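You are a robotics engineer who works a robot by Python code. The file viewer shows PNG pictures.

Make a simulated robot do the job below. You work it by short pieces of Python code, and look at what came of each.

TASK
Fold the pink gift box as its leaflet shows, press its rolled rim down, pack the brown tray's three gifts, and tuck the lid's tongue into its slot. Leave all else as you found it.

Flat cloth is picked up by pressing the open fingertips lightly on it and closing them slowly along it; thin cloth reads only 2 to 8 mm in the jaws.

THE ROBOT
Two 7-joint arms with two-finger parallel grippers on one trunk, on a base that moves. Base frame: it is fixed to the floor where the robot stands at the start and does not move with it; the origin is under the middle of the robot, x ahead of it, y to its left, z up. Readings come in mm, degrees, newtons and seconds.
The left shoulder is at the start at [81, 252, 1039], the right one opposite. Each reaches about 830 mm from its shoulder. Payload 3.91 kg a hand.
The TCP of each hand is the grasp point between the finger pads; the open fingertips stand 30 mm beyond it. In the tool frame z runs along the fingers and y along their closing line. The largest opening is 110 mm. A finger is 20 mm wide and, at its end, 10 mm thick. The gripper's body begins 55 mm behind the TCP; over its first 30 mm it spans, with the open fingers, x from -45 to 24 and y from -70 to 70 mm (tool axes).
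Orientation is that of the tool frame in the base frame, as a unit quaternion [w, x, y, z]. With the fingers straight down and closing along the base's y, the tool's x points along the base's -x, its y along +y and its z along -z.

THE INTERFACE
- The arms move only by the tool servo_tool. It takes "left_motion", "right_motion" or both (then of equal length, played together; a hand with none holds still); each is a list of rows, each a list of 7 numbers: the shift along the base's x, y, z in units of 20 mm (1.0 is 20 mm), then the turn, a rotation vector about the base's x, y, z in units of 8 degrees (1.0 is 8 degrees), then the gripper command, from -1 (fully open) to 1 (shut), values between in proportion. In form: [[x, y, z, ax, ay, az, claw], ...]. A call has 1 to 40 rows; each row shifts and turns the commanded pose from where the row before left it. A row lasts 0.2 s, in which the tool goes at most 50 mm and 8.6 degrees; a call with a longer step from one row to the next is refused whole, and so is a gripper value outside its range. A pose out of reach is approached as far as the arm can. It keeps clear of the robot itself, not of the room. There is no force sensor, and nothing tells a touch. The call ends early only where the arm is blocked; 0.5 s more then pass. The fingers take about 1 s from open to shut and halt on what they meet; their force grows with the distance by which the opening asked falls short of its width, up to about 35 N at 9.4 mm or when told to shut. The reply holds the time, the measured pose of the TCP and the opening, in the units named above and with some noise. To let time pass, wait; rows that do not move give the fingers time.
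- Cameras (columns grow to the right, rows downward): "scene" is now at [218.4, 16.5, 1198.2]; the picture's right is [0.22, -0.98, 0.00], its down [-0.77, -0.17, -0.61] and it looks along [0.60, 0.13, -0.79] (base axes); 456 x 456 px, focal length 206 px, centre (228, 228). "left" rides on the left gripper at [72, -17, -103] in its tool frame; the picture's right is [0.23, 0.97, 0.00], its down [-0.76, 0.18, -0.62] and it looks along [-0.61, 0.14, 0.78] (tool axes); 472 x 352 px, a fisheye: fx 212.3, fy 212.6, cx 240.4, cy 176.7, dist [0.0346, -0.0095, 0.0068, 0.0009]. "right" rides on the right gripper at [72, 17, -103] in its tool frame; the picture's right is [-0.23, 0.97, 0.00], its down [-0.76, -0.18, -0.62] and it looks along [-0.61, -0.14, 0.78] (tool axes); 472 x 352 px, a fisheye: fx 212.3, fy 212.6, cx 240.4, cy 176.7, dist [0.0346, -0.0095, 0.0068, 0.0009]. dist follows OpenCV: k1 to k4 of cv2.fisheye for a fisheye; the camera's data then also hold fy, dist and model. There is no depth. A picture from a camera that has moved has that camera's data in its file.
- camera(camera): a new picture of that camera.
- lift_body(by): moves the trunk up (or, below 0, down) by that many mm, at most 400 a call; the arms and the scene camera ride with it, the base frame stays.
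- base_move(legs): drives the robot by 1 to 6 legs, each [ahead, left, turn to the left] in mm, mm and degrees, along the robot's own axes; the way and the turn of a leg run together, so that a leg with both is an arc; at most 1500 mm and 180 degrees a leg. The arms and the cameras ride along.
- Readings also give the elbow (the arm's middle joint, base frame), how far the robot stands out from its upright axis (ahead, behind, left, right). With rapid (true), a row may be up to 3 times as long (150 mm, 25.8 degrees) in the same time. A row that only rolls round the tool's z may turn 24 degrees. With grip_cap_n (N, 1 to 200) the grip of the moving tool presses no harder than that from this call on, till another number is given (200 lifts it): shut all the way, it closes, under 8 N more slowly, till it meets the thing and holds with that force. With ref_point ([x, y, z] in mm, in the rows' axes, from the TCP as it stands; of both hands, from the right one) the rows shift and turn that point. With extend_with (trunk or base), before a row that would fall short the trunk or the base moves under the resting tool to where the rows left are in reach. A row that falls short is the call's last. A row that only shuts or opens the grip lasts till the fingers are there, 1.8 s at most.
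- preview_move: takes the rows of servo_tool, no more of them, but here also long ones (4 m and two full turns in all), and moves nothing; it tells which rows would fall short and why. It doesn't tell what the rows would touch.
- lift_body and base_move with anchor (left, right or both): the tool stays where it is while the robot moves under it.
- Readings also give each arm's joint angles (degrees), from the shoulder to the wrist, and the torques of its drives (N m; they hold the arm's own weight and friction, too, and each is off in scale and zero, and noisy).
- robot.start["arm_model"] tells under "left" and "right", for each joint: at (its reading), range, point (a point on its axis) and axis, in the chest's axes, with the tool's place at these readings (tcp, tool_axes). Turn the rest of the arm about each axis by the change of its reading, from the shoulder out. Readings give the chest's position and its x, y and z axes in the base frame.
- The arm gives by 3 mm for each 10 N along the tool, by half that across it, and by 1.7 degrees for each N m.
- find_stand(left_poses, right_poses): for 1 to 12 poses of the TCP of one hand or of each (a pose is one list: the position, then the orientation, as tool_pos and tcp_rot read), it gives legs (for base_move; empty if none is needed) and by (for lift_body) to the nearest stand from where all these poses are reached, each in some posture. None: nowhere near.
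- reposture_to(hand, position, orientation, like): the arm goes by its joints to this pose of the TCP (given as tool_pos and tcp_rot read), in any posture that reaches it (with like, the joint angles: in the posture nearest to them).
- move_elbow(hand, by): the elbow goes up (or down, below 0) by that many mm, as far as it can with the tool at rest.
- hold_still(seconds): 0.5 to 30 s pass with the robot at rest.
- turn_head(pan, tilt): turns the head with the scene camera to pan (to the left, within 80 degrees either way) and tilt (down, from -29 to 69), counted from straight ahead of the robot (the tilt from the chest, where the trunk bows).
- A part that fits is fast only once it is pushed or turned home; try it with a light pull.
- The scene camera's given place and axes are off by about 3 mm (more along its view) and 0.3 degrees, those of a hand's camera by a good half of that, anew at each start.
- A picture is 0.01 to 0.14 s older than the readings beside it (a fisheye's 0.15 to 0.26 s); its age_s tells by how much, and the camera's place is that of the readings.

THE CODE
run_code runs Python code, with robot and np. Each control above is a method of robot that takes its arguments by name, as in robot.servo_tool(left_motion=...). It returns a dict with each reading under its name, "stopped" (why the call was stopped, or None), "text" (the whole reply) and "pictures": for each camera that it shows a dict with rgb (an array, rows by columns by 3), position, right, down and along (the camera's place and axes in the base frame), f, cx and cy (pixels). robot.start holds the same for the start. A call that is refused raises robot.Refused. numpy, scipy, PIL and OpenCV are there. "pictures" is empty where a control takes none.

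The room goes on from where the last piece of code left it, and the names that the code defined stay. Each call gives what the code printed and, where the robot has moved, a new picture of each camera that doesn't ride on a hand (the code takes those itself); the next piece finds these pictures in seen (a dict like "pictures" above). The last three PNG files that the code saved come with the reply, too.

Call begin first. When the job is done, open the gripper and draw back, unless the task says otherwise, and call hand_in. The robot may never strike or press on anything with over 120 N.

Request:
begin()

```text
The code runs in /workdir/runs/start0.
clock: 0.0
left_tool_pos: [493.3, 338.9, 960.9]
left_tcp_rot: [0.0, 0.0, 1.0, 0.0]
left_opening: 109.9
left_joint angles: [113.3, 57.6, -56.7, 105.4, 91.2, -115.2, 46.5]
left_joint torques: [14.39, 1.66, 6.84, 0.04, 0.07, 0.13, -0.01]
left_elbow: [278.7, 520.4, 1020.0]
right_tool_pos: [533.6, -150.4, 934.6]
right_tcp_rot: [0.001, 0.0, 1.0, -0.001]
right_opening: 110.2
right_joint angles: [113.1, 28.6, -60.4, 96.4, 82.7, -115.2, 63.8]
right_joint torques: [18.12, 1.95, 5.25, 2.68, 0.15, -0.06, 0.02]
right_elbow: [381.6, -387.1, 998.8]
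trunk travel left (down, up): [-300.0, 214.0]
robot x, y, heading: [1.1, -0.6, 0.2]
stands out: [583.0, 316.0, 598.0, 465.0]
chest position: [65.7, 1.3, 1049.7]
chest axes: [[0.8328, 0.0, -0.5536], [0.0, 1.0, 0.0], [0.5536, 0.0, 0.8328]]
head pan, tilt: [12.7, 52.1]
at 0 s; pictures: scene
```

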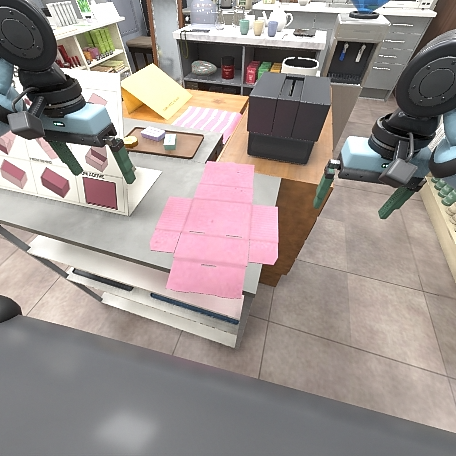

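```python
import numpy as np, cv2, os, time
from PIL import Image
print(os.getcwd())
for k,v in robot.start.items():
    if k not in ('pictures','text'):
        print(k, v)
print(robot.start['text'])
def save(p,name,scale=2):
    im=Image.fromarray(p['rgb'])
    im=im.resize((im.width*scale,im.height*scale),Image.LANCZOS)
    im.save(name)
r=robot.camera(camera='scene'); print(r.keys()); print({k:v for k,v in r['pictures']['scene'].items() if k!='rgb'})
save(r['pictures']['scene'],'scene.png',3)
for c in ('left','right'):
    r=robot.camera(camera=c); print({k:v for k,v in r['pictures'][c].items() if k!='rgb'})
    save(r['pictures'][c],c+'.png',3)
```

```text
/workdir/runs/start0
stopped None
clock 0.0
left_tool_pos [493.3, 338.9, 960.9]
left_tcp_rot [0.0, 0.0, 1.0, 0.0]
left_opening 109.9
left_joint angles [113.3, 57.6, -56.7, 105.4, 91.2, -115.2, 46.5]
left_joint torques [14.39, 1.66, 6.84, 0.04, 0.07, 0.13, -0.01]
left_elbow [278.7, 520.4, 1020.0]
right_tool_pos [533.6, -150.4, 934.6]
right_tcp_rot [0.001, 0.0, 1.0, -0.001]
right_opening 110.2
right_joint angles [113.1, 28.6, -60.4, 96.4, 82.7, -115.2, 63.8]
right_joint torques [18.12, 1.95, 5.25, 2.68, 0.15, -0.06, 0.02]
right_elbow [381.6, -387.1, 998.8]
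trunk travel left (down, up) [-300.0, 214.0]
robot x, y, heading [1.1, -0.6, 0.2]
stands out [583.0, 316.0, 598.0, 465.0]
chest position [65.7, 1.3, 1049.7]
chest axes [[0.8328, 0.0, -0.5536], [0.0, 1.0, 0.0], [0.5536, 0.0, 0.8328]]
head pan, tilt [12.7, 52.1]
arm_model {'left': {'at': [113.31, 57.56, -56.68, 105.37, 91.16, -115.17, 46.51], 'range': [[-66.0, 170.0], [-23.0, 147.0], [-147.0, 147.0], [2.0, 144.0], [-164.0, 164.0], [-115.0, 115.0], [-172.0, 172.0]], 'point': [[20.0, 182.0, 0.0], [20.0, 252.0, 0.0], [69.2, 336.3, 21.2], [196.9, 519.4, 94.2], [242.5, 475.8, 175.3], [301.8, 338.8, 321.4], [332.2, 338.7, 275.5]], 'axis': [[0.0, -1.0, 0.0], [-0.3958, 0.0, 0.9183], [-0.4926, -0.8439, -0.2123], [0.7565, -0.2947, -0.5839], [-0.2842, 0.6559, -0.6993], [-0.6043, -0.6888, -0.4005], [-0.5529, 0.0005, 0.8333]], 'slides': [False, False, False, False, False, False, False], 'tcp': [406.9, 338.7, 163.0], 'tool_axes': [[-0.8333, -0.0008, -0.5529], [-0.0004, 1.0, -0.0008], [0.5529, -0.0005, -0.8333]]}, 'right': {'at': [113.13, 28.56, -60.39, 96.37, 82.71, -115.16, 63.75], 'range': [[-66.0, 170.0], [-23.0, 147.0], [-147.0, 147.0], [2.0, 144.0], [-164.0, 164.0], [-115.0, 115.0], [-172.0, 172.0]], 'point': [[20.0, -182.0, 0.0], [20.0, -252.0, 0.0], [100.6, -299.7, 34.4], [294.5, -388.2, 133.4], [328.7, -320.1, 202.3], [349.1, -150.5, 322.5], [379.6, -150.5, 276.8]], 'axis': [[0.0, -1.0, 0.0], [0.3928, 0.0, -0.9196], [0.8077, -0.4781, 0.345], [-0.5588, -0.434, 0.7067], [0.0974, 0.8119, 0.5756], [0.7461, -0.4423, 0.4978], [0.5548, -0.0005, -0.832]], 'slides': [False, False, False, False, False, False, False], 'tcp': [454.5, -150.6, 164.4], 'tool_axes': [[-0.832, 0.0001, -0.5548], [0.0003, 1.0, -0.0003], [0.5548, -0.0005, -0.832]]}}
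clock: 0.0
left_tool_pos: [493.3, 338.9, 960.9]
left_tcp_rot: [0.0, 0.0, 1.0, 0.0]
left_opening: 109.9
left_joint angles: [113.3, 57.6, -56.7, 105.4, 91.2, -115.2, 46.5]
left_joint torques: [14.39, 1.66, 6.84, 0.04, 0.07, 0.13, -0.01]
left_elbow: [278.7, 520.4, 1020.0]
right_tool_pos: [533.6, -150.4, 934.6]
right_tcp_rot: [0.001, 0.0, 1.0, -0.001]
right_opening: 110.2
right_joint angles: [113.1, 28.6, -60.4, 96.4, 82.7, -115.2, 63.8]
right_joint torques: [18.12, 1.95, 5.25, 2.68, 0.15, -0.06, 0.02]
right_elbow: [381.6, -387.1, 998.8]
trunk travel left (down, up): [-300.0, 214.0]
robot x, y, heading: [1.1, -0.6, 0.2]
stands out: [583.0, 316.0, 598.0, 465.0]
chest position: [65.7, 1.3, 1049.7]
chest axes: [[0.8328, 0.0, -0.5536], [0.0, 1.0, 0.0], [0.5536, 0.0, 0.8328]]
head pan, tilt: [12.7, 52.1]
dict_keys(['stopped', 'text', 'taken', 'pictures'])
{'position': array([ 218.4,   16.5, 1198.2]), 'right': array([ 0.2195, -0.9756,  0.    ]), 'down': array([-0.7701, -0.1732, -0.6139]), 'along': array([ 0.599 ,  0.1347, -0.7893]), 'f': 205.5, 'cx': 228.0, 'cy': 228.0, 'age_s': 0.042}
{'position': array([ 420.5,  321.7, 1065.1]), 'right': array([-0.2258,  0.9742,  0.0011]), 'down': array([0.7617, 0.1759, 0.6236]), 'along': array([ 0.6073,  0.1417, -0.7817]), 'f': 212.3, 'cx': 240.4, 'cy': 176.7, 'fy': 212.6, 'dist': array([ 0.0346, -0.0095,  0.0068,  0.0009]), 'model': 'fisheye', 'age_s': 0.195}
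{'position': array([ 462.5, -132.1, 1038.2]), 'right': array([ 0.2278,  0.9737, -0.    ]), 'down': array([ 0.7611, -0.1781,  0.6237]), 'along': array([ 0.6072, -0.1421, -0.7817]), 'f': 212.3, 'cx': 240.4, 'cy': 176.7, 'fy': 212.6, 'dist': array([ 0.0346, -0.0095,  0.0068,  0.0009]), 'model': 'fisheye', 'age_s': 0.188}
at 0 s; pictures: scene.png, left.png, right.png
```

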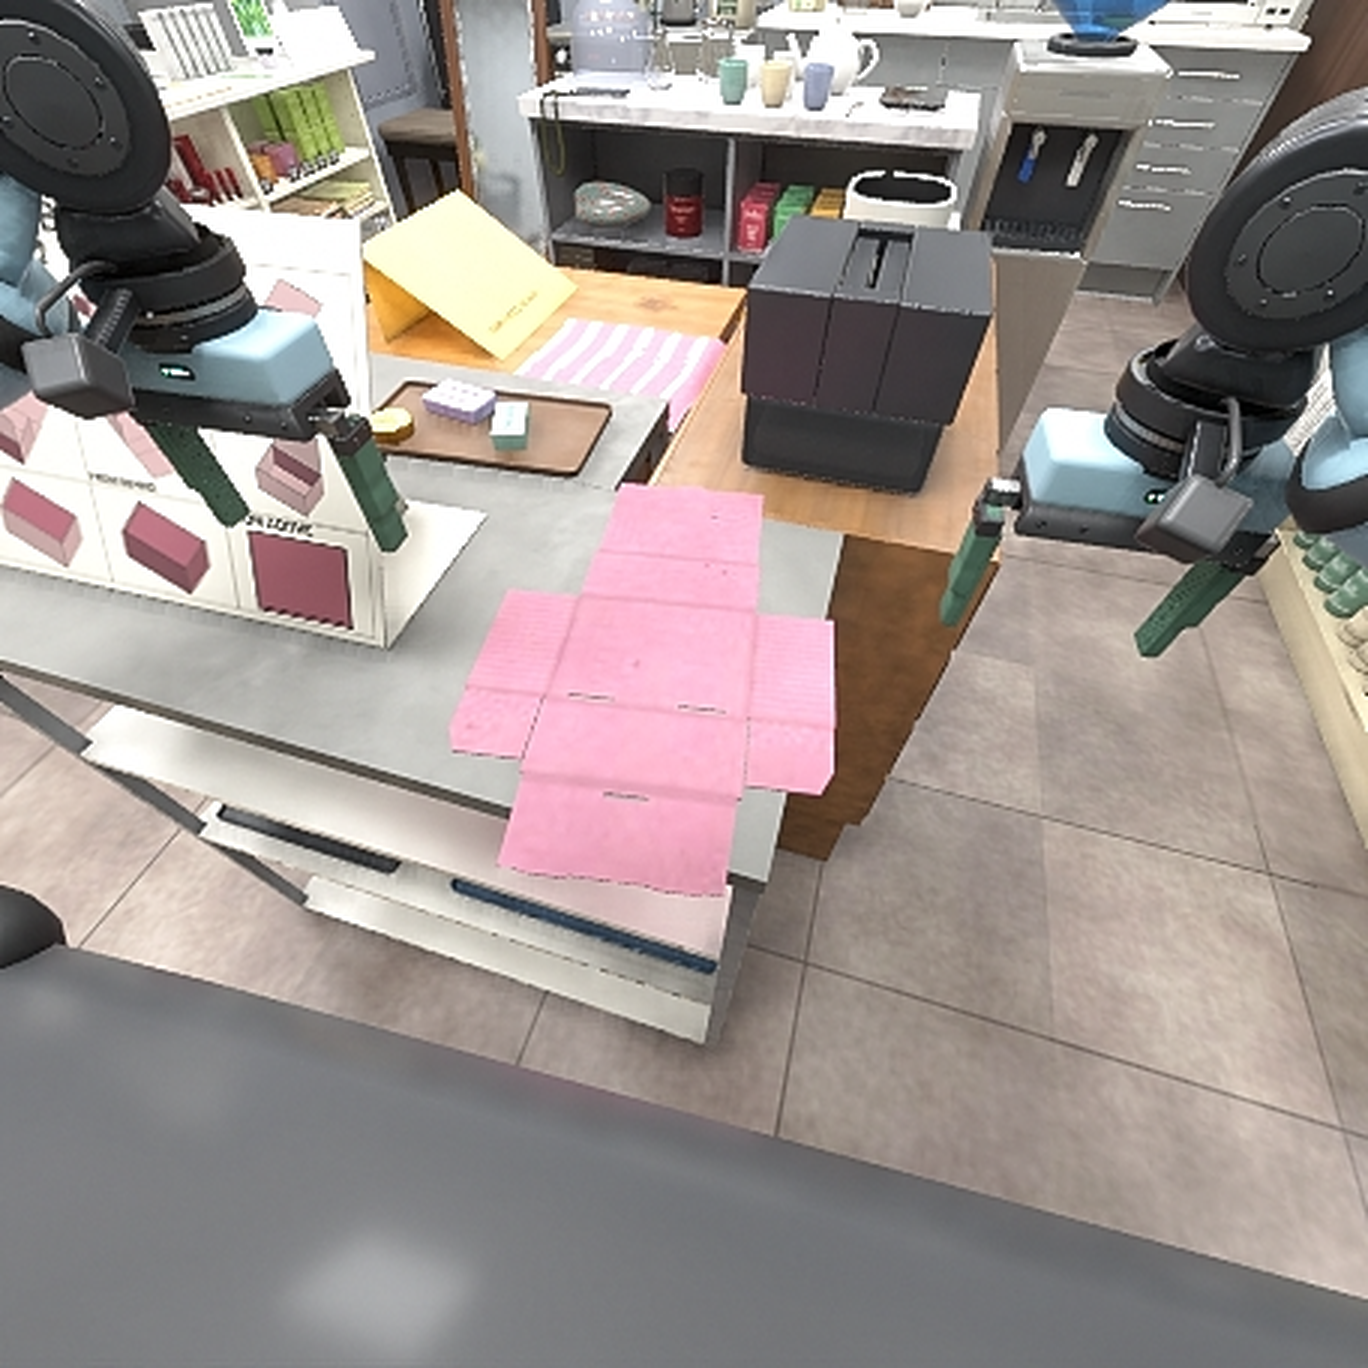

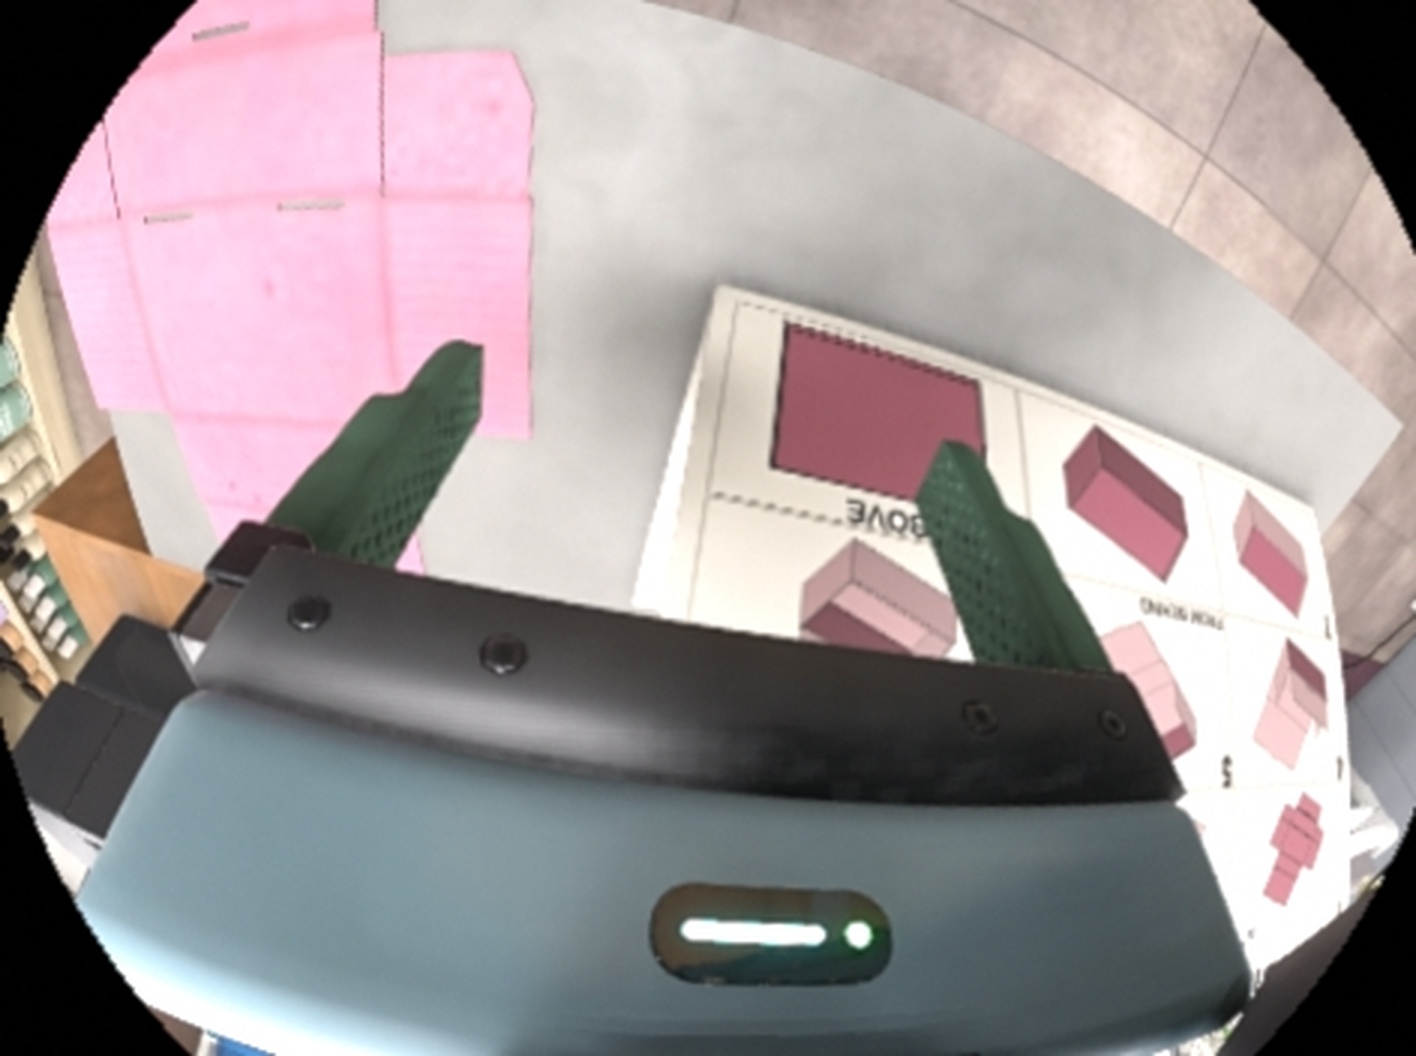

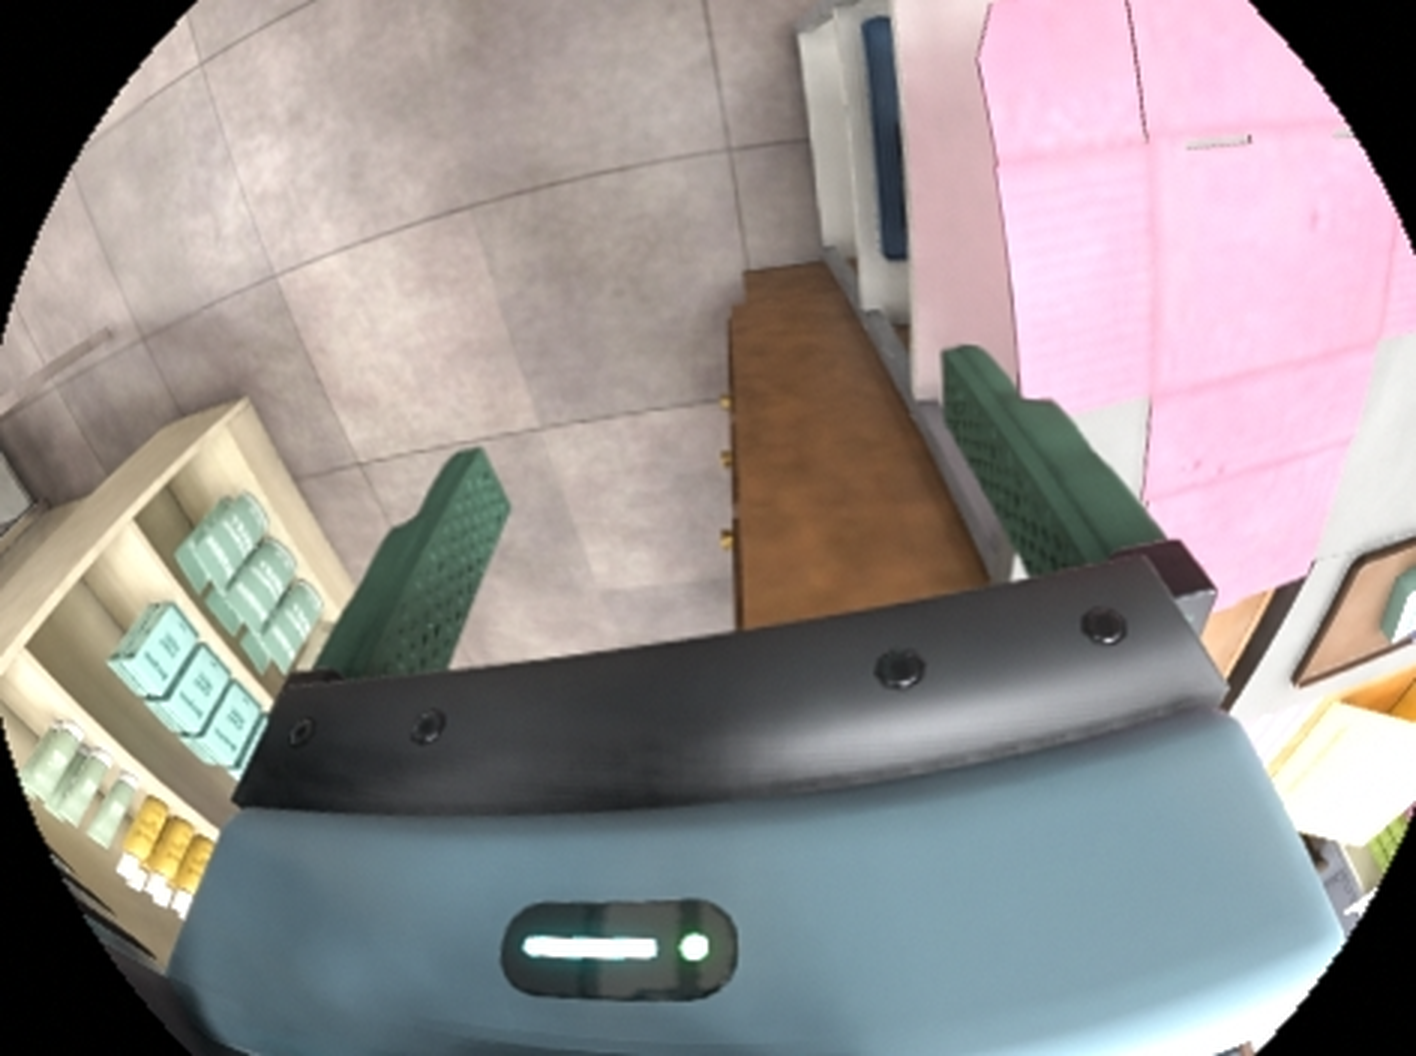

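```python
from scipy.spatial.transform import Rotation as Rot
np.set_printoptions(precision=1,suppress=True,linewidth=160)
def q2R(q): return Rot.from_quat([q[1],q[2],q[3],q[0]]).as_matrix()
def R2q(R):
    q=Rot.from_matrix(R).as_quat(); return [float(q[3]),float(q[0]),float(q[1]),float(q[2])]
def ray(p,u,v):
    x=(u-p['cx'])/p['f']; y=(v-p['cy'])/p.get('fy',p['f'])
    if p.get('model')=='fisheye':
        rd=np.hypot(x,y); th=rd; k=p['dist']
        for _ in range(20):
            f=th*(1+k[0]*th**2+k[1]*th**4+k[2]*th**6+k[3]*th**8)-rd
            df=1+3*k[0]*th**2+5*k[1]*th**4+7*k[2]*th**6+9*k[3]*th**8
            th-=f/df
        s=np.sin(th)/max(rd,1e-9); d=np.array([x*s,y*s,np.cos(th)])
    else: d=np.array([x,y,1.0])
    w=d[0]*np.array(p['right'])+d[1]*np.array(p['down'])+d[2]*np.array(p['along'])
    return w/np.linalg.norm(w)
def proj(p,X):
    X=np.asarray(X,float); d=X-np.array(p['position'])
    x=d@np.array(p['right']); y=d@np.array(p['down']); z=d@np.array(p['along'])
    if p.get('model')=='fisheye':
        r=np.hypot(x,y); th=np.arctan2(r,z); k=p['dist']
        rd=th*(1+k[0]*th**2+k[1]*th**4+k[2]*th**6+k[3]*th**8)
        s=rd/np.maximum(r,1e-9)
        return np.stack([p['cx']+p['f']*x*s,p['cy']+p['fy']*y*s],-1)
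    return np.stack([p['cx']+p['f']*x/z,p['cy']+p['f']*y/z],-1)
def onz(p,u,v,z):
    d=ray(p,u,v); o=np.array(p['position']); return o+d*(z-o[2])/d[2]
def tri(obs):
    A=np.zeros((3,3)); b=np.zeros(3)
    for p,u,v in obs:
        d=ray(p,u,v); M=np.eye(3)-np.outer(d,d); A+=M; b+=M@np.array(p['position'])
    X=np.linalg.solve(A,b)
    return X,[np.round(proj(p,X)-[u,v],1) for p,u,v in obs]
def cam(c): return robot.camera(camera=c)['pictures'][c]
S0=cam('scene');L0=cam('left');R0=cam('right')
def s3(u): return (u+0.5)/3-0.5
pts={'slotL_Lend':[(S0,568,695),(L0,343,206)],'slotL_Rend':[(S0,613,698),(L0,278,208)],
'slotR_Rend':[(S0,725,711),(L0,145,220),(R0,1187,146)],'sideL_far':[(S0,509,590),(L0,528,438)],'sideR_far':[(S0,833,621),(L0,100,407)],
'leafcorner':[(S0,386,648),(L0,720,286)]}
for k,o in pts.items():
    print(k,tri([(p,s3(u),s3(v)) for p,u,v in o]))
```

```text
slotL_Lend (array([484.8, 171.4, 807.5]), [array([ 0., -0.]), array([ 0. , -0.1])])
slotL_Rend (array([488.2, 135.9, 807.9]), [array([-0.2,  0.4]), array([-0.4,  0.7])])
slotR_Rend (array([497. ,  46.5, 805.4]), [array([0.3, 0.5]), array([0.1, 1.2]), array([ 0.6, -0.8])])
sideL_far (array([587.4, 264.7, 806.2]), [array([-0.1,  0.1]), array([-0.1,  0.3])])
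sideR_far (array([613.2, -27.5, 806.2]), [array([-0. ,  0.1]), array([-0.1,  0.2])])
leafcorner (array([496.9, 337.9, 807.4]), [array([-0.4,  0.3]), array([-0.7,  0.8])])
at 0 s; pictures: none, as the robot has not moved
```

```python
from scipy.spatial.transform import Slerp
RD=q2R([0,0,1,0])
def Rx(a): return Rot.from_euler('x',a,degrees=True).as_matrix()
def Ry(a): return Rot.from_euler('y',a,degrees=True).as_matrix()
def Rz(a): return Rot.from_euler('z',a,degrees=True).as_matrix()
class St: pass
ST=St(); ST.last=robot.start
ST.cmd={h:[np.array(robot.start[h+'_tool_pos'],float),q2R(robot.start[h+'_tcp_rot']),110.0] for h in('left','right')}
def g2c(mm): return float(np.clip(1-2*mm/110.0,-1,1))
def meas(h,r=None):
    r=r or ST.last
    return np.array(r[h+'_tool_pos'],float),q2R(r[h+'_tcp_rot']),r[h+'_opening']
def sync(h=None):
    for hh in ([h] if h else ('left','right')):
        p,R,o=meas(hh); ST.cmd[hh][0]=p; ST.cmd[hh][1]=R
def status(r=None,hands=('left','right')):
    r=r or ST.last
    for h in hands:
        p,R,o=meas(h,r); c=ST.cmd[h]
        print(h,'pos',p,'err',p-c[0],'roterr',np.degrees(Rot.from_matrix(R@c[1].T).as_rotvec()),'open',o,'J',np.round(r[h+'_joint angles']))
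    print('clock',r['clock'],'stopped',r['stopped'])
def mkrows(h,wps):
    # wps: list of (pos,R,grip) one per row
    p0,R0_,g0=ST.cmd[h]; rows=[]
    for p,R,g in wps:
        d=(np.array(p,float)-p0)/20; a=np.degrees(Rot.from_matrix(R@R0_.T).as_rotvec())/8
        rows.append([*map(float,d),*map(float,a),g2c(g)]); p0=np.array(p,float); R0_=R
    return rows
def interp(a,b,n):
    sl=Slerp([0,1],Rot.from_matrix([a[1],b[1]]))
    return [(a[0]+(np.array(b[0],float)-a[0])*t,sl(t).as_matrix(),a[2]+(b[2]-a[2])*t) for t in np.arange(1,n+1)/n]
def nsteps(a,b,v,w):
    return max(1,int(np.ceil(np.linalg.norm(np.array(b[0])-a[0])/v)),int(np.ceil(np.degrees(Rot.from_matrix(b[1]@a[1].T).magnitude())/w)))
def fill(h,t,prev=None):
    c=prev or ST.cmd[h]
    t=list(t)+[None]*(3-len(t))
    return (np.array(t[0],float) if t[0] is not None else c[0].copy(), t[1] if t[1] is not None else c[1], t[2] if t[2] is not None else c[2])
def play(L=None,R=None,quiet=False,**kw):
    n=max(len(L or []),len(R or []))
    if L: L=list(L)+[L[-1]]*(n-len(L))
    if R: R=list(R)+[R[-1]]*(n-len(R))
    for i in range(0,n,40):
        a={}
        if L: a['left_motion']=mkrows('left',L[i:i+40])
        if R: a['right_motion']=mkrows('right',R[i:i+40])
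        r=robot.servo_tool(**a,**kw); ST.last=r
        for h,W in(('left',L),('right',R)):
            if W:
                e=W[i:i+40][-1]; ST.cmd[h]=[np.array(e[0],float),e[1],e[2]]
        if r['stopped']:
            print('STOPPED',r['stopped']); print(r['text'][:600]); status(); sync(); return r
    if not quiet: status(hands=[h for h,W in(('left',L),('right',R)) if W])
    return r
def go(L=None,R=None,v=25,w=6,n=None,quiet=False,**kw):
    # L,R: (pos,R,grip) or list of such (same count when both)
    Ls=[L] if isinstance(L,tuple) else L; Rs=[R] if isinstance(R,tuple) else R
    m=max(len(Ls or []),len(Rs or [])); WL=[];WR=[]
    a=tuple(ST.cmd['left']); b=tuple(ST.cmd['right'])
    for i in range(m):
        a2=fill('left',Ls[min(i,len(Ls)-1)],a) if Ls else a
        b2=fill('right',Rs[min(i,len(Rs)-1)],b) if Rs else b
        k=n or max(nsteps(a,a2,v,w),nsteps(b,b2,v,w))
        WL+=interp(a,a2,k); WR+=interp(b,b2,k); a=a2;b=b2
    return play(WL if Ls else None,WR if Rs else None,quiet=quiet,**kw)
def prev(L=None,R=None):
    a={}
    for h,W in(('left',L),('right',R)):
        if W:
            W=[W] if isinstance(W,tuple) else W
            out=[];c=tuple(ST.cmd[h])
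            for t in W:
                c=fill(h,t,c); out.append(c)
            a[h+'_motion']=mkrows(h,out)
    r=robot.preview_move(**a); print(r['text']); return r
def shot(c,name=None,scale=3,rot=False,crop=None,p=None):
    p=p or cam(c); im=Image.fromarray(p['rgb'])
    if crop: im=im.crop(crop)
    im=im.resize((im.width*scale,im.height*scale),Image.LANCZOS)
    if rot: im=im.rotate(180)
    im.save((name or c)+'.png'); return p
prev(L=([330,450,1000],Ry(-40)@RD))
prev(L=([350,470,1000],RD))
```

```text
every row is in reach
every row is in reach
at 0 s; pictures: scene
```

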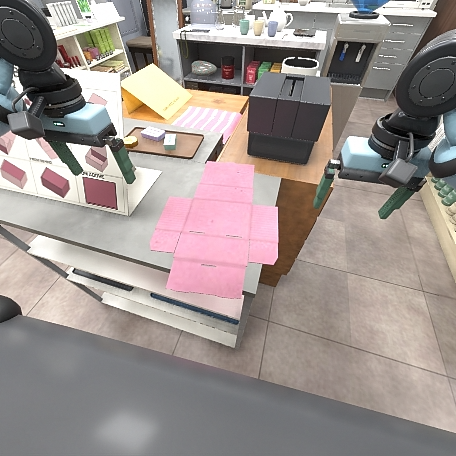

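```python
go(L=[([400,339,975],RD),([370,470,960],Ry(-55)@RD)])
ST.last=robot.turn_head(pan=45,tilt=40)
pS=shot('scene',scale=3); pL=shot('left',rot=True)
```

```text
left pos [370.3 469.  961.2] err [ 0.3 -1.   1.2] roterr [-0.2  0.2 -0.2] open 109.9 J [121. 125. -81. 144.  74. -42.  29.]
clock 3.3 stopped None
at 5 s; pictures: scene, scene.png, left.png
```

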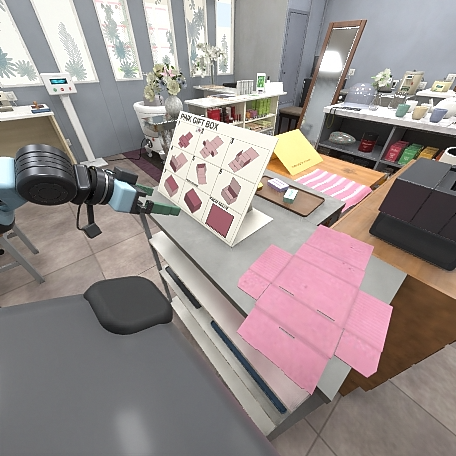

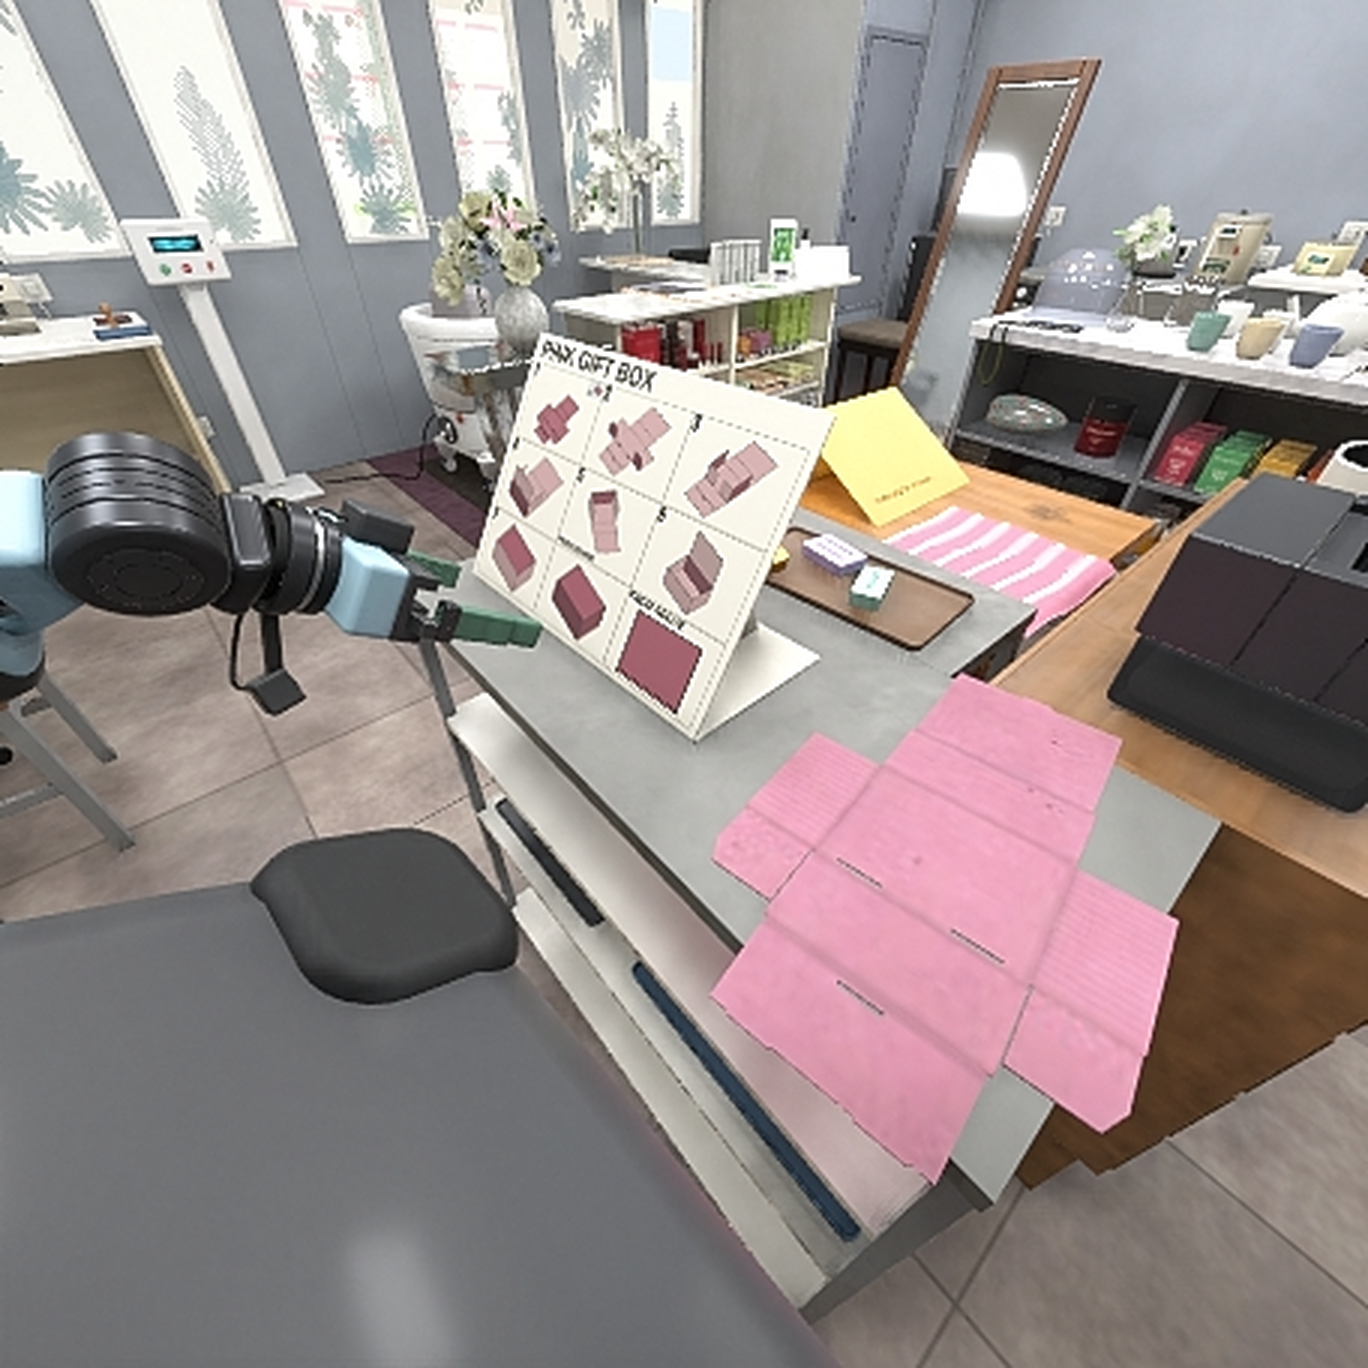

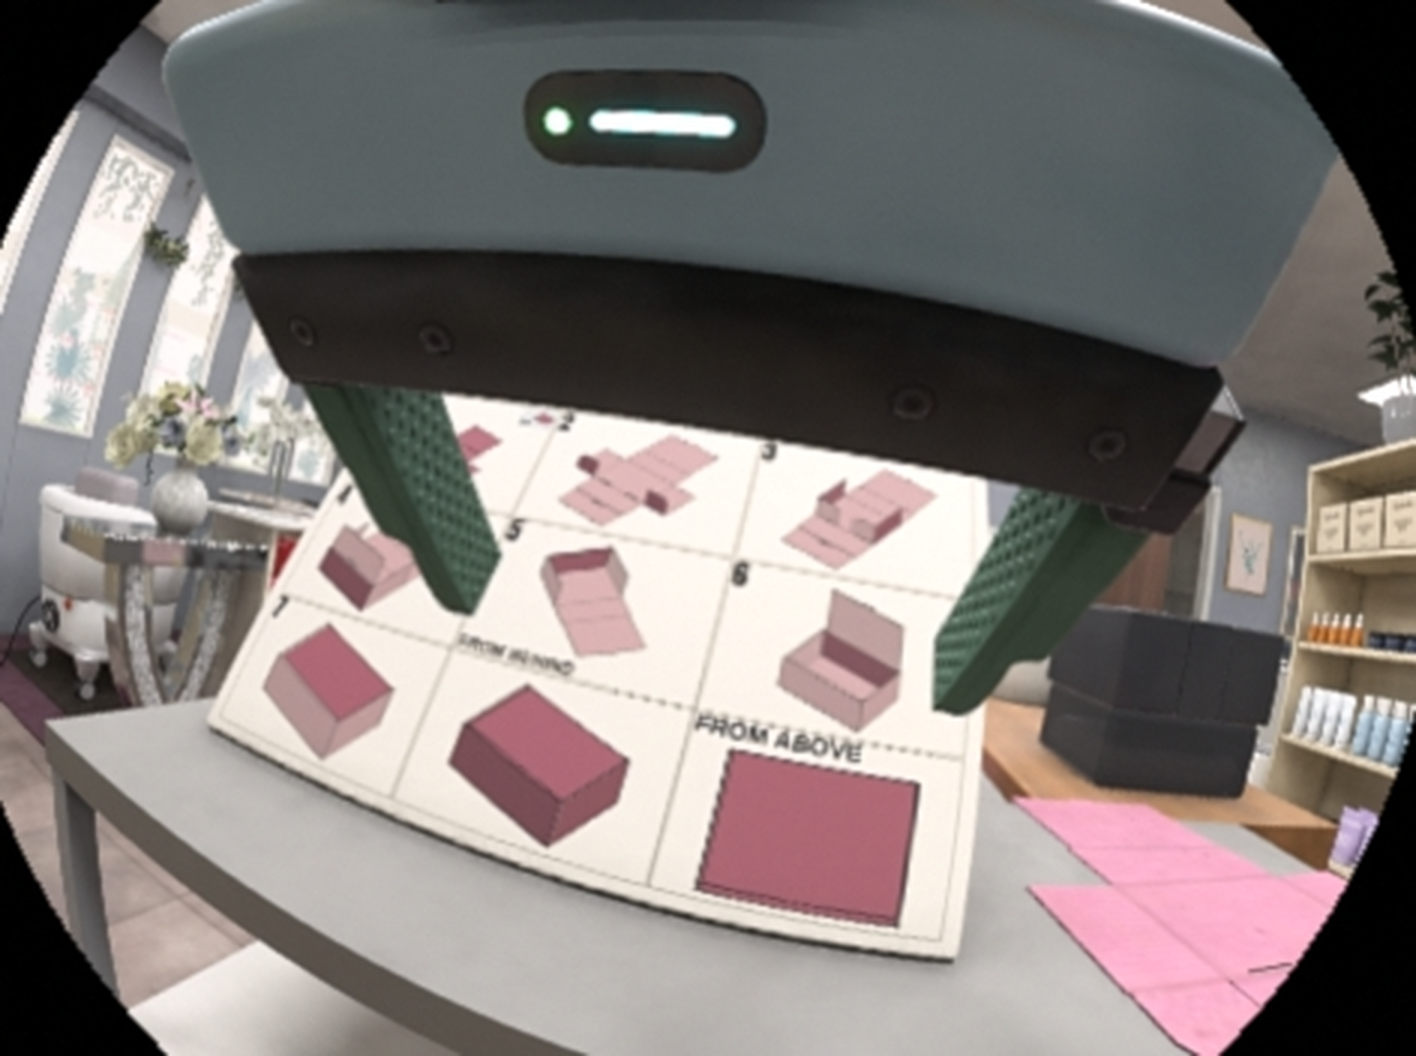

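```python
def lr(u,v): return (471-s3(u),351-s3(v))
def sr(u,v): return (s3(u),s3(v))
P={}
P['BR']=tri([(pS,*sr(694,741)),(pL,*lr(953,958)),(L0,*sr(720,286))])
P['6']=tri([(pS,*sr(662,515)),(pL,*lr(740,575))])
P['3']=tri([(pS,*sr(696,423)),(pL,*lr(769,451))])
P['7']=tri([(pS,*sr(496,514)),(pL,*lr(282,609)),(L0,*sr(1328,627))])
P['5']=tri([(pS,*sr(581,477)),(pL,*lr(514,531)),(L0,*sr(1227,772))])
P['2']=tri([(pS,*sr(608,390)),(pL,*lr(569,421))])
for k in P: print(k,P[k])
A=np.array([P[k][0] for k in P]); c=A.mean(0); n=np.linalg.svd(A-c)[2][2]; n*=-np.sign(n[0]); print(c,n*1000,(A-c)@n)
def onplane(p,u,v,c,n):
    d=ray(p,u,v);o=np.array(p['position']); return o+d*((c-o)@n)/(d@n)
for nm,uv in dict(TL=(541,333),TR=(836,415),BL=(467,579),BR=(694,741)).items(): print(nm,onplane(pS,*sr(*uv),c,n))
LFc,LFn=c,n
```

```text
BR (array([496.2, 339.2, 805.7]), [array([0. , 0.7]), array([0.2, 1.2]), array([0.5, 0. ])])
6 (array([587. , 472.5, 955.2]), [array([0.2, 0.5]), array([0.4, 1. ])])
3 (array([ 631. ,  470.9, 1032. ]), [array([0.2, 0.4]), array([0.3, 0.6])])
7 (array([553.7, 743.3, 879.5]), [array([0.2, 0.5]), array([0.6, 1.9]), array([-0.9, -0.3])])
5 (array([593.2, 608.1, 955.1]), [array([ 0.2, -0. ]), array([0.4, 1.1]), array([-0.7, -1. ])])
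2 (array([ 639. ,  605.8, 1033.4]), [array([0.6, 0.8]), array([0.6, 1.2])])
[583.4 540.  943.5] [-865.1   33.8  500.5] [-0.4  0.5  0.8  0.5 -0.4 -1. ]
TL [ 662.7  755.6 1066. ]
TR [ 645.9  334.  1065.5]
BL [507.3 770.7 796.5]
BR [496.9 339.9 807.5]
at 5 s; pictures: none, as the robot has not moved
```

```python
CAMO={'left':np.array([72,-17,-103.]),'right':np.array([72,17,-103.])}
def rect(p,o,ex,ey,w,h,s):
    # image whose pixel (i,j) is o+ex*i/s+ey*j/s
    I,J=np.meshgrid(np.arange(int(w*s))/s,np.arange(int(h*s))/s)
    X=np.array(o)+I[...,None]*np.array(ex)+J[...,None]*np.array(ey)
    uv=proj(p,X).astype(np.float32)
    return cv2.remap(p['rgb'],uv[...,0],uv[...,1],cv2.INTER_CUBIC)
def camavg(c,n=3):
    ps=[cam(c) for _ in range(n)]; p=dict(ps[-1]); p['rgb']=np.mean([q['rgb'] for q in ps],0).astype(np.uint8); return p
ey=np.cross([0,0,1],LFn); ey/=np.linalg.norm(ey); ey*=-np.sign(ey[1])  # to the right (-y)
eu=np.cross(LFn,ey); eu*=np.sign(eu[2])
BR=np.array([496.5,339,806.])
def panel(r,c): return BR-ey*(75+135*(2-c))+eu*(48+88*(2-r))
Rv=Ry(-60)@RD
ims={}
def viewpanel(r,c):
    pc=panel(r,c); cp=pc+LFn*168+Rv@np.array([30,-17,0.])
    tp=cp-Rv@CAMO['left']
    go(L=(tp,Rv),quiet=True); robot.hold_still(seconds=0.5)
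    p=camavg('left'); ims[(r,c)]=rect(p,pc-ey*72+eu*52,ey,-eu,144,104,4.5); ims[(r,c,'p')]=p
    print(r,c,tp,meas('left')[0],ST.last['stopped'])
for r_,c_ in [(1,2),(0,2),(0,1),(0,0),(1,0),(1,1)]:
    viewpanel(r_,c_)
Image.fromarray(np.vstack([np.hstack([ims[(0,0)],ims[(0,1)]]),np.hstack([ims[(0,2)],ims[(1,0)]]),np.hstack([ims[(1,1)],ims[(1,2)]])])).save('leaf.png')
```

```text
1 2 [532.3 417.  992.7] [533.4 413.6 991.8] None
0 2 [ 576.3  415.2 1068.9] [ 576.5  413.5 1068.1] None
0 1 [ 581.6  550.1 1068.9] [ 582.1  548.3 1069.1] None
0 0 [ 586.9  685.  1068.9] [ 587.   684.4 1070. ] None
1 0 [542.8 686.8 992.7] [543.2 686.4 992. ] None
1 1 [537.6 551.9 992.7] [538.  552.4 992.4] None
at 17 s; pictures: scene, leaf.png
```

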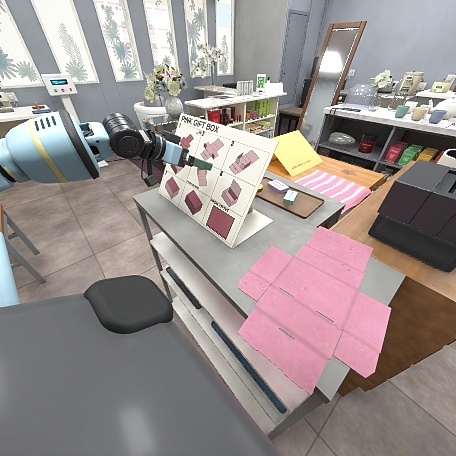

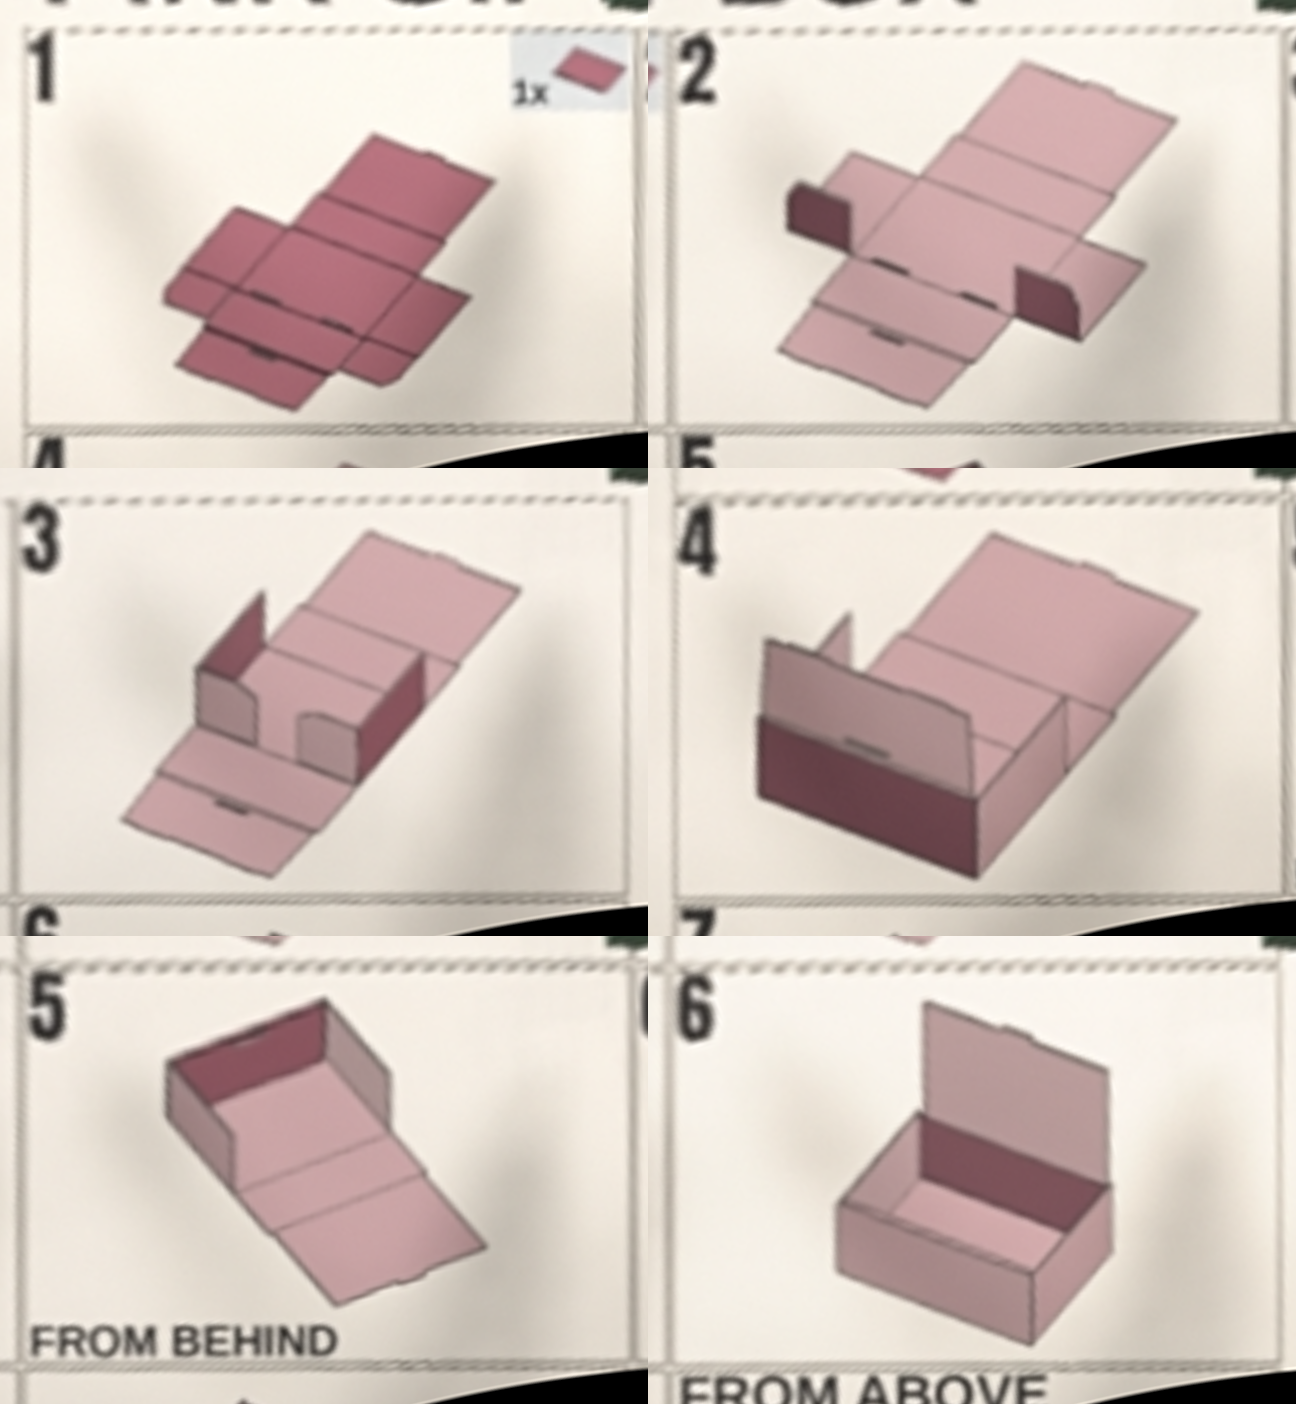

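```python
Rv=Ry(-50)@RD
def viewpanel2(r,c):
    pc=panel(r,c); cp=pc+Rv@np.array([25,-17,-175.])
    tp=cp-Rv@CAMO['left']
    go(L=(tp,Rv),quiet=True); robot.hold_still(seconds=0.5)
    p=camavg('left'); ims[(r,c)]=rect(p,pc-ey*72+eu*52,ey,-eu,144,104,4.5); ims[(r,c,'p')]=p
    print(r,c,tp,meas('left')[0],ST.last['stopped'], 'clear',(tp-LFc)@LFn)
go(L=(ST.cmd['left'][0]+LFn*30,Rv),quiet=True)
for r_,c_ in [(2,0),(2,1),(2,2)]:
    viewpanel2(r_,c_)
Image.fromarray(np.vstack([np.hstack([ims[(2,0)],ims[(2,1)]]),np.hstack([ims[(2,2)],ims[(1,2)]])])).save('leaf.png')
```

```text
2 0 [509.  682.8 929.8] [508.6 682.9 930.1] None clear 62.29645568780391
2 1 [503.8 547.9 929.8] [503.9 547.6 929.8] None clear 62.296455687803956
2 2 [498.5 413.  929.8] [497.8 411.4 929.4] None clear 62.2964556878039
at 24 s; pictures: scene, leaf.png
```

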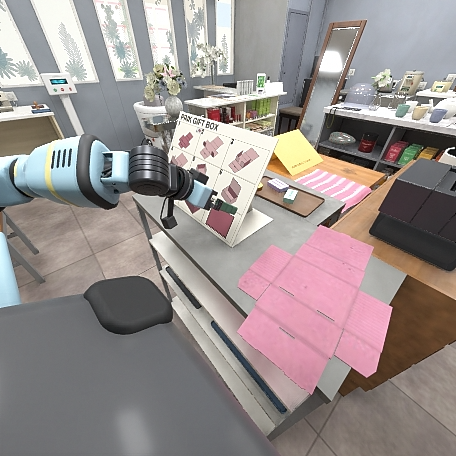

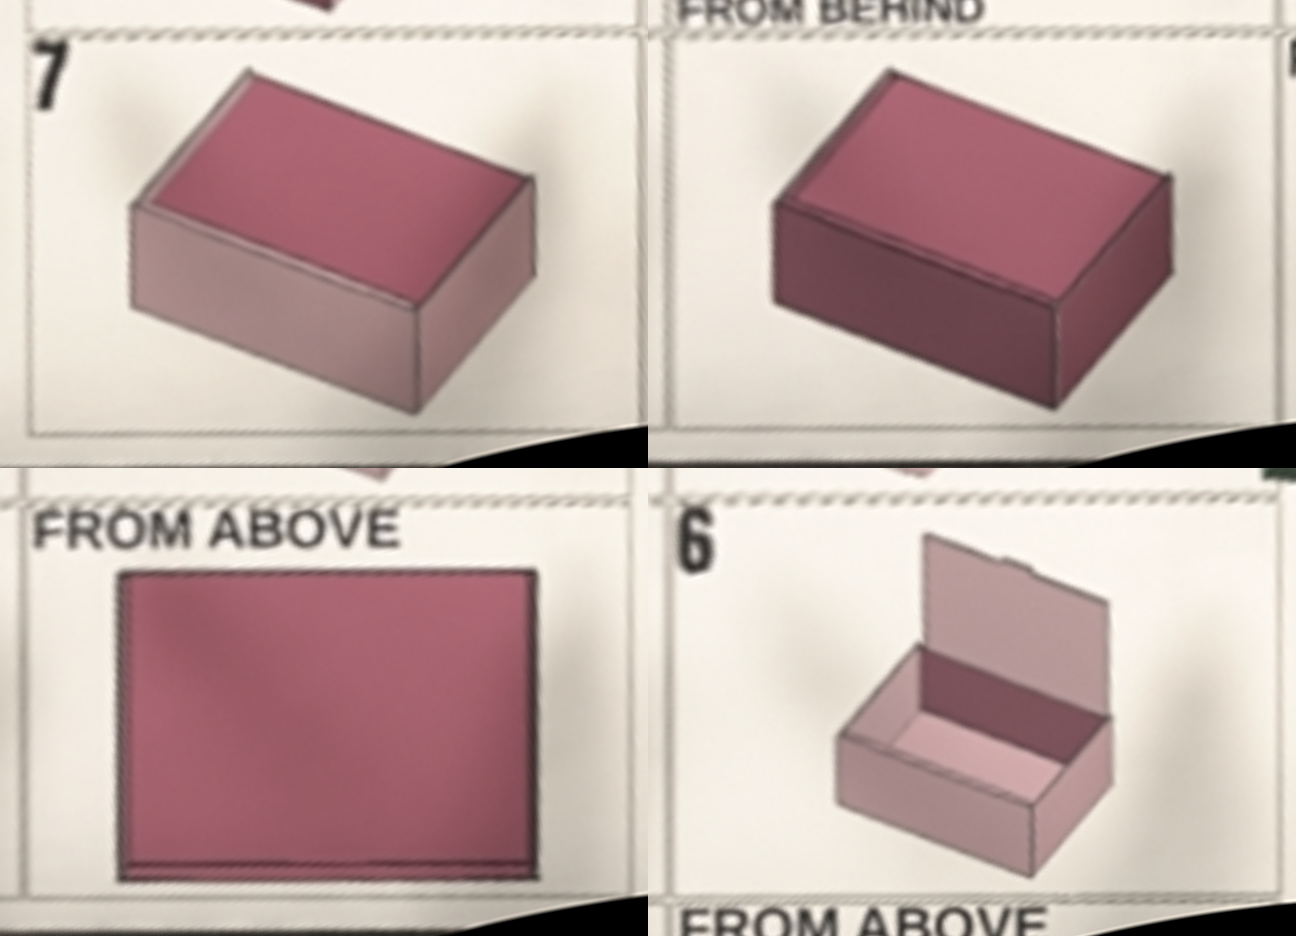

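```python
go(L=[([430,380,960],Ry(-30)@RD),([440,200,960],RD),([430,130,930],RD)])
ST.last=robot.turn_head(pan=15,tilt=52)
robot.hold_still(seconds=0.5)
TZ=805.
def top(p,x0,x1,y0,y1,z,s):
    # picture with x up, y left
    return rect(p,[x1,y1,z],[0,-1,0],[-1,0,0],y1-y0,x1-x0,s)
def grid(im,x0,x1,y0,y1,s,step=50):
    im=im.copy()
    for x in range(int(np.ceil(x0/step)*step),int(x1)+1,step):
        j=int((x1-x)*s); cv2.line(im,(0,j),(14,j),(0,0,255),1); cv2.putText(im,str(x),(16,j+4),0,0.45,(0,0,255),1)
    for y in range(int(np.ceil(y0/step)*step),int(y1)+1,step):
        i=int((y1-y)*s); cv2.line(im,(i,0),(i,14),(0,0,255),1); cv2.putText(im,str(y),(i-12,28),0,0.45,(0,0,255),1)
    return im
def topv(p,name,x0=320,x1=820,y0=-80,y1=320,z=806.5,s=2.5):
    im=grid(top(p,x0,x1,y0,y1,z,s),x0,x1,y0,y1,s); Image.fromarray(im).save(name+'.png'); return im
pL1=camavg('left'); topv(pL1,'topL'); shot('left',p=pL1,rot=True)
```

```text
left pos [429.7 129.  929.3] err [-0.3 -1.  -0.7] roterr [0.1 0.  0.1] open 109.9 J [ 127.   36.  -79.  119.   99. -100.   84.]
clock 28.1 stopped None
at 30 s; pictures: scene, topL.png, left.png
```

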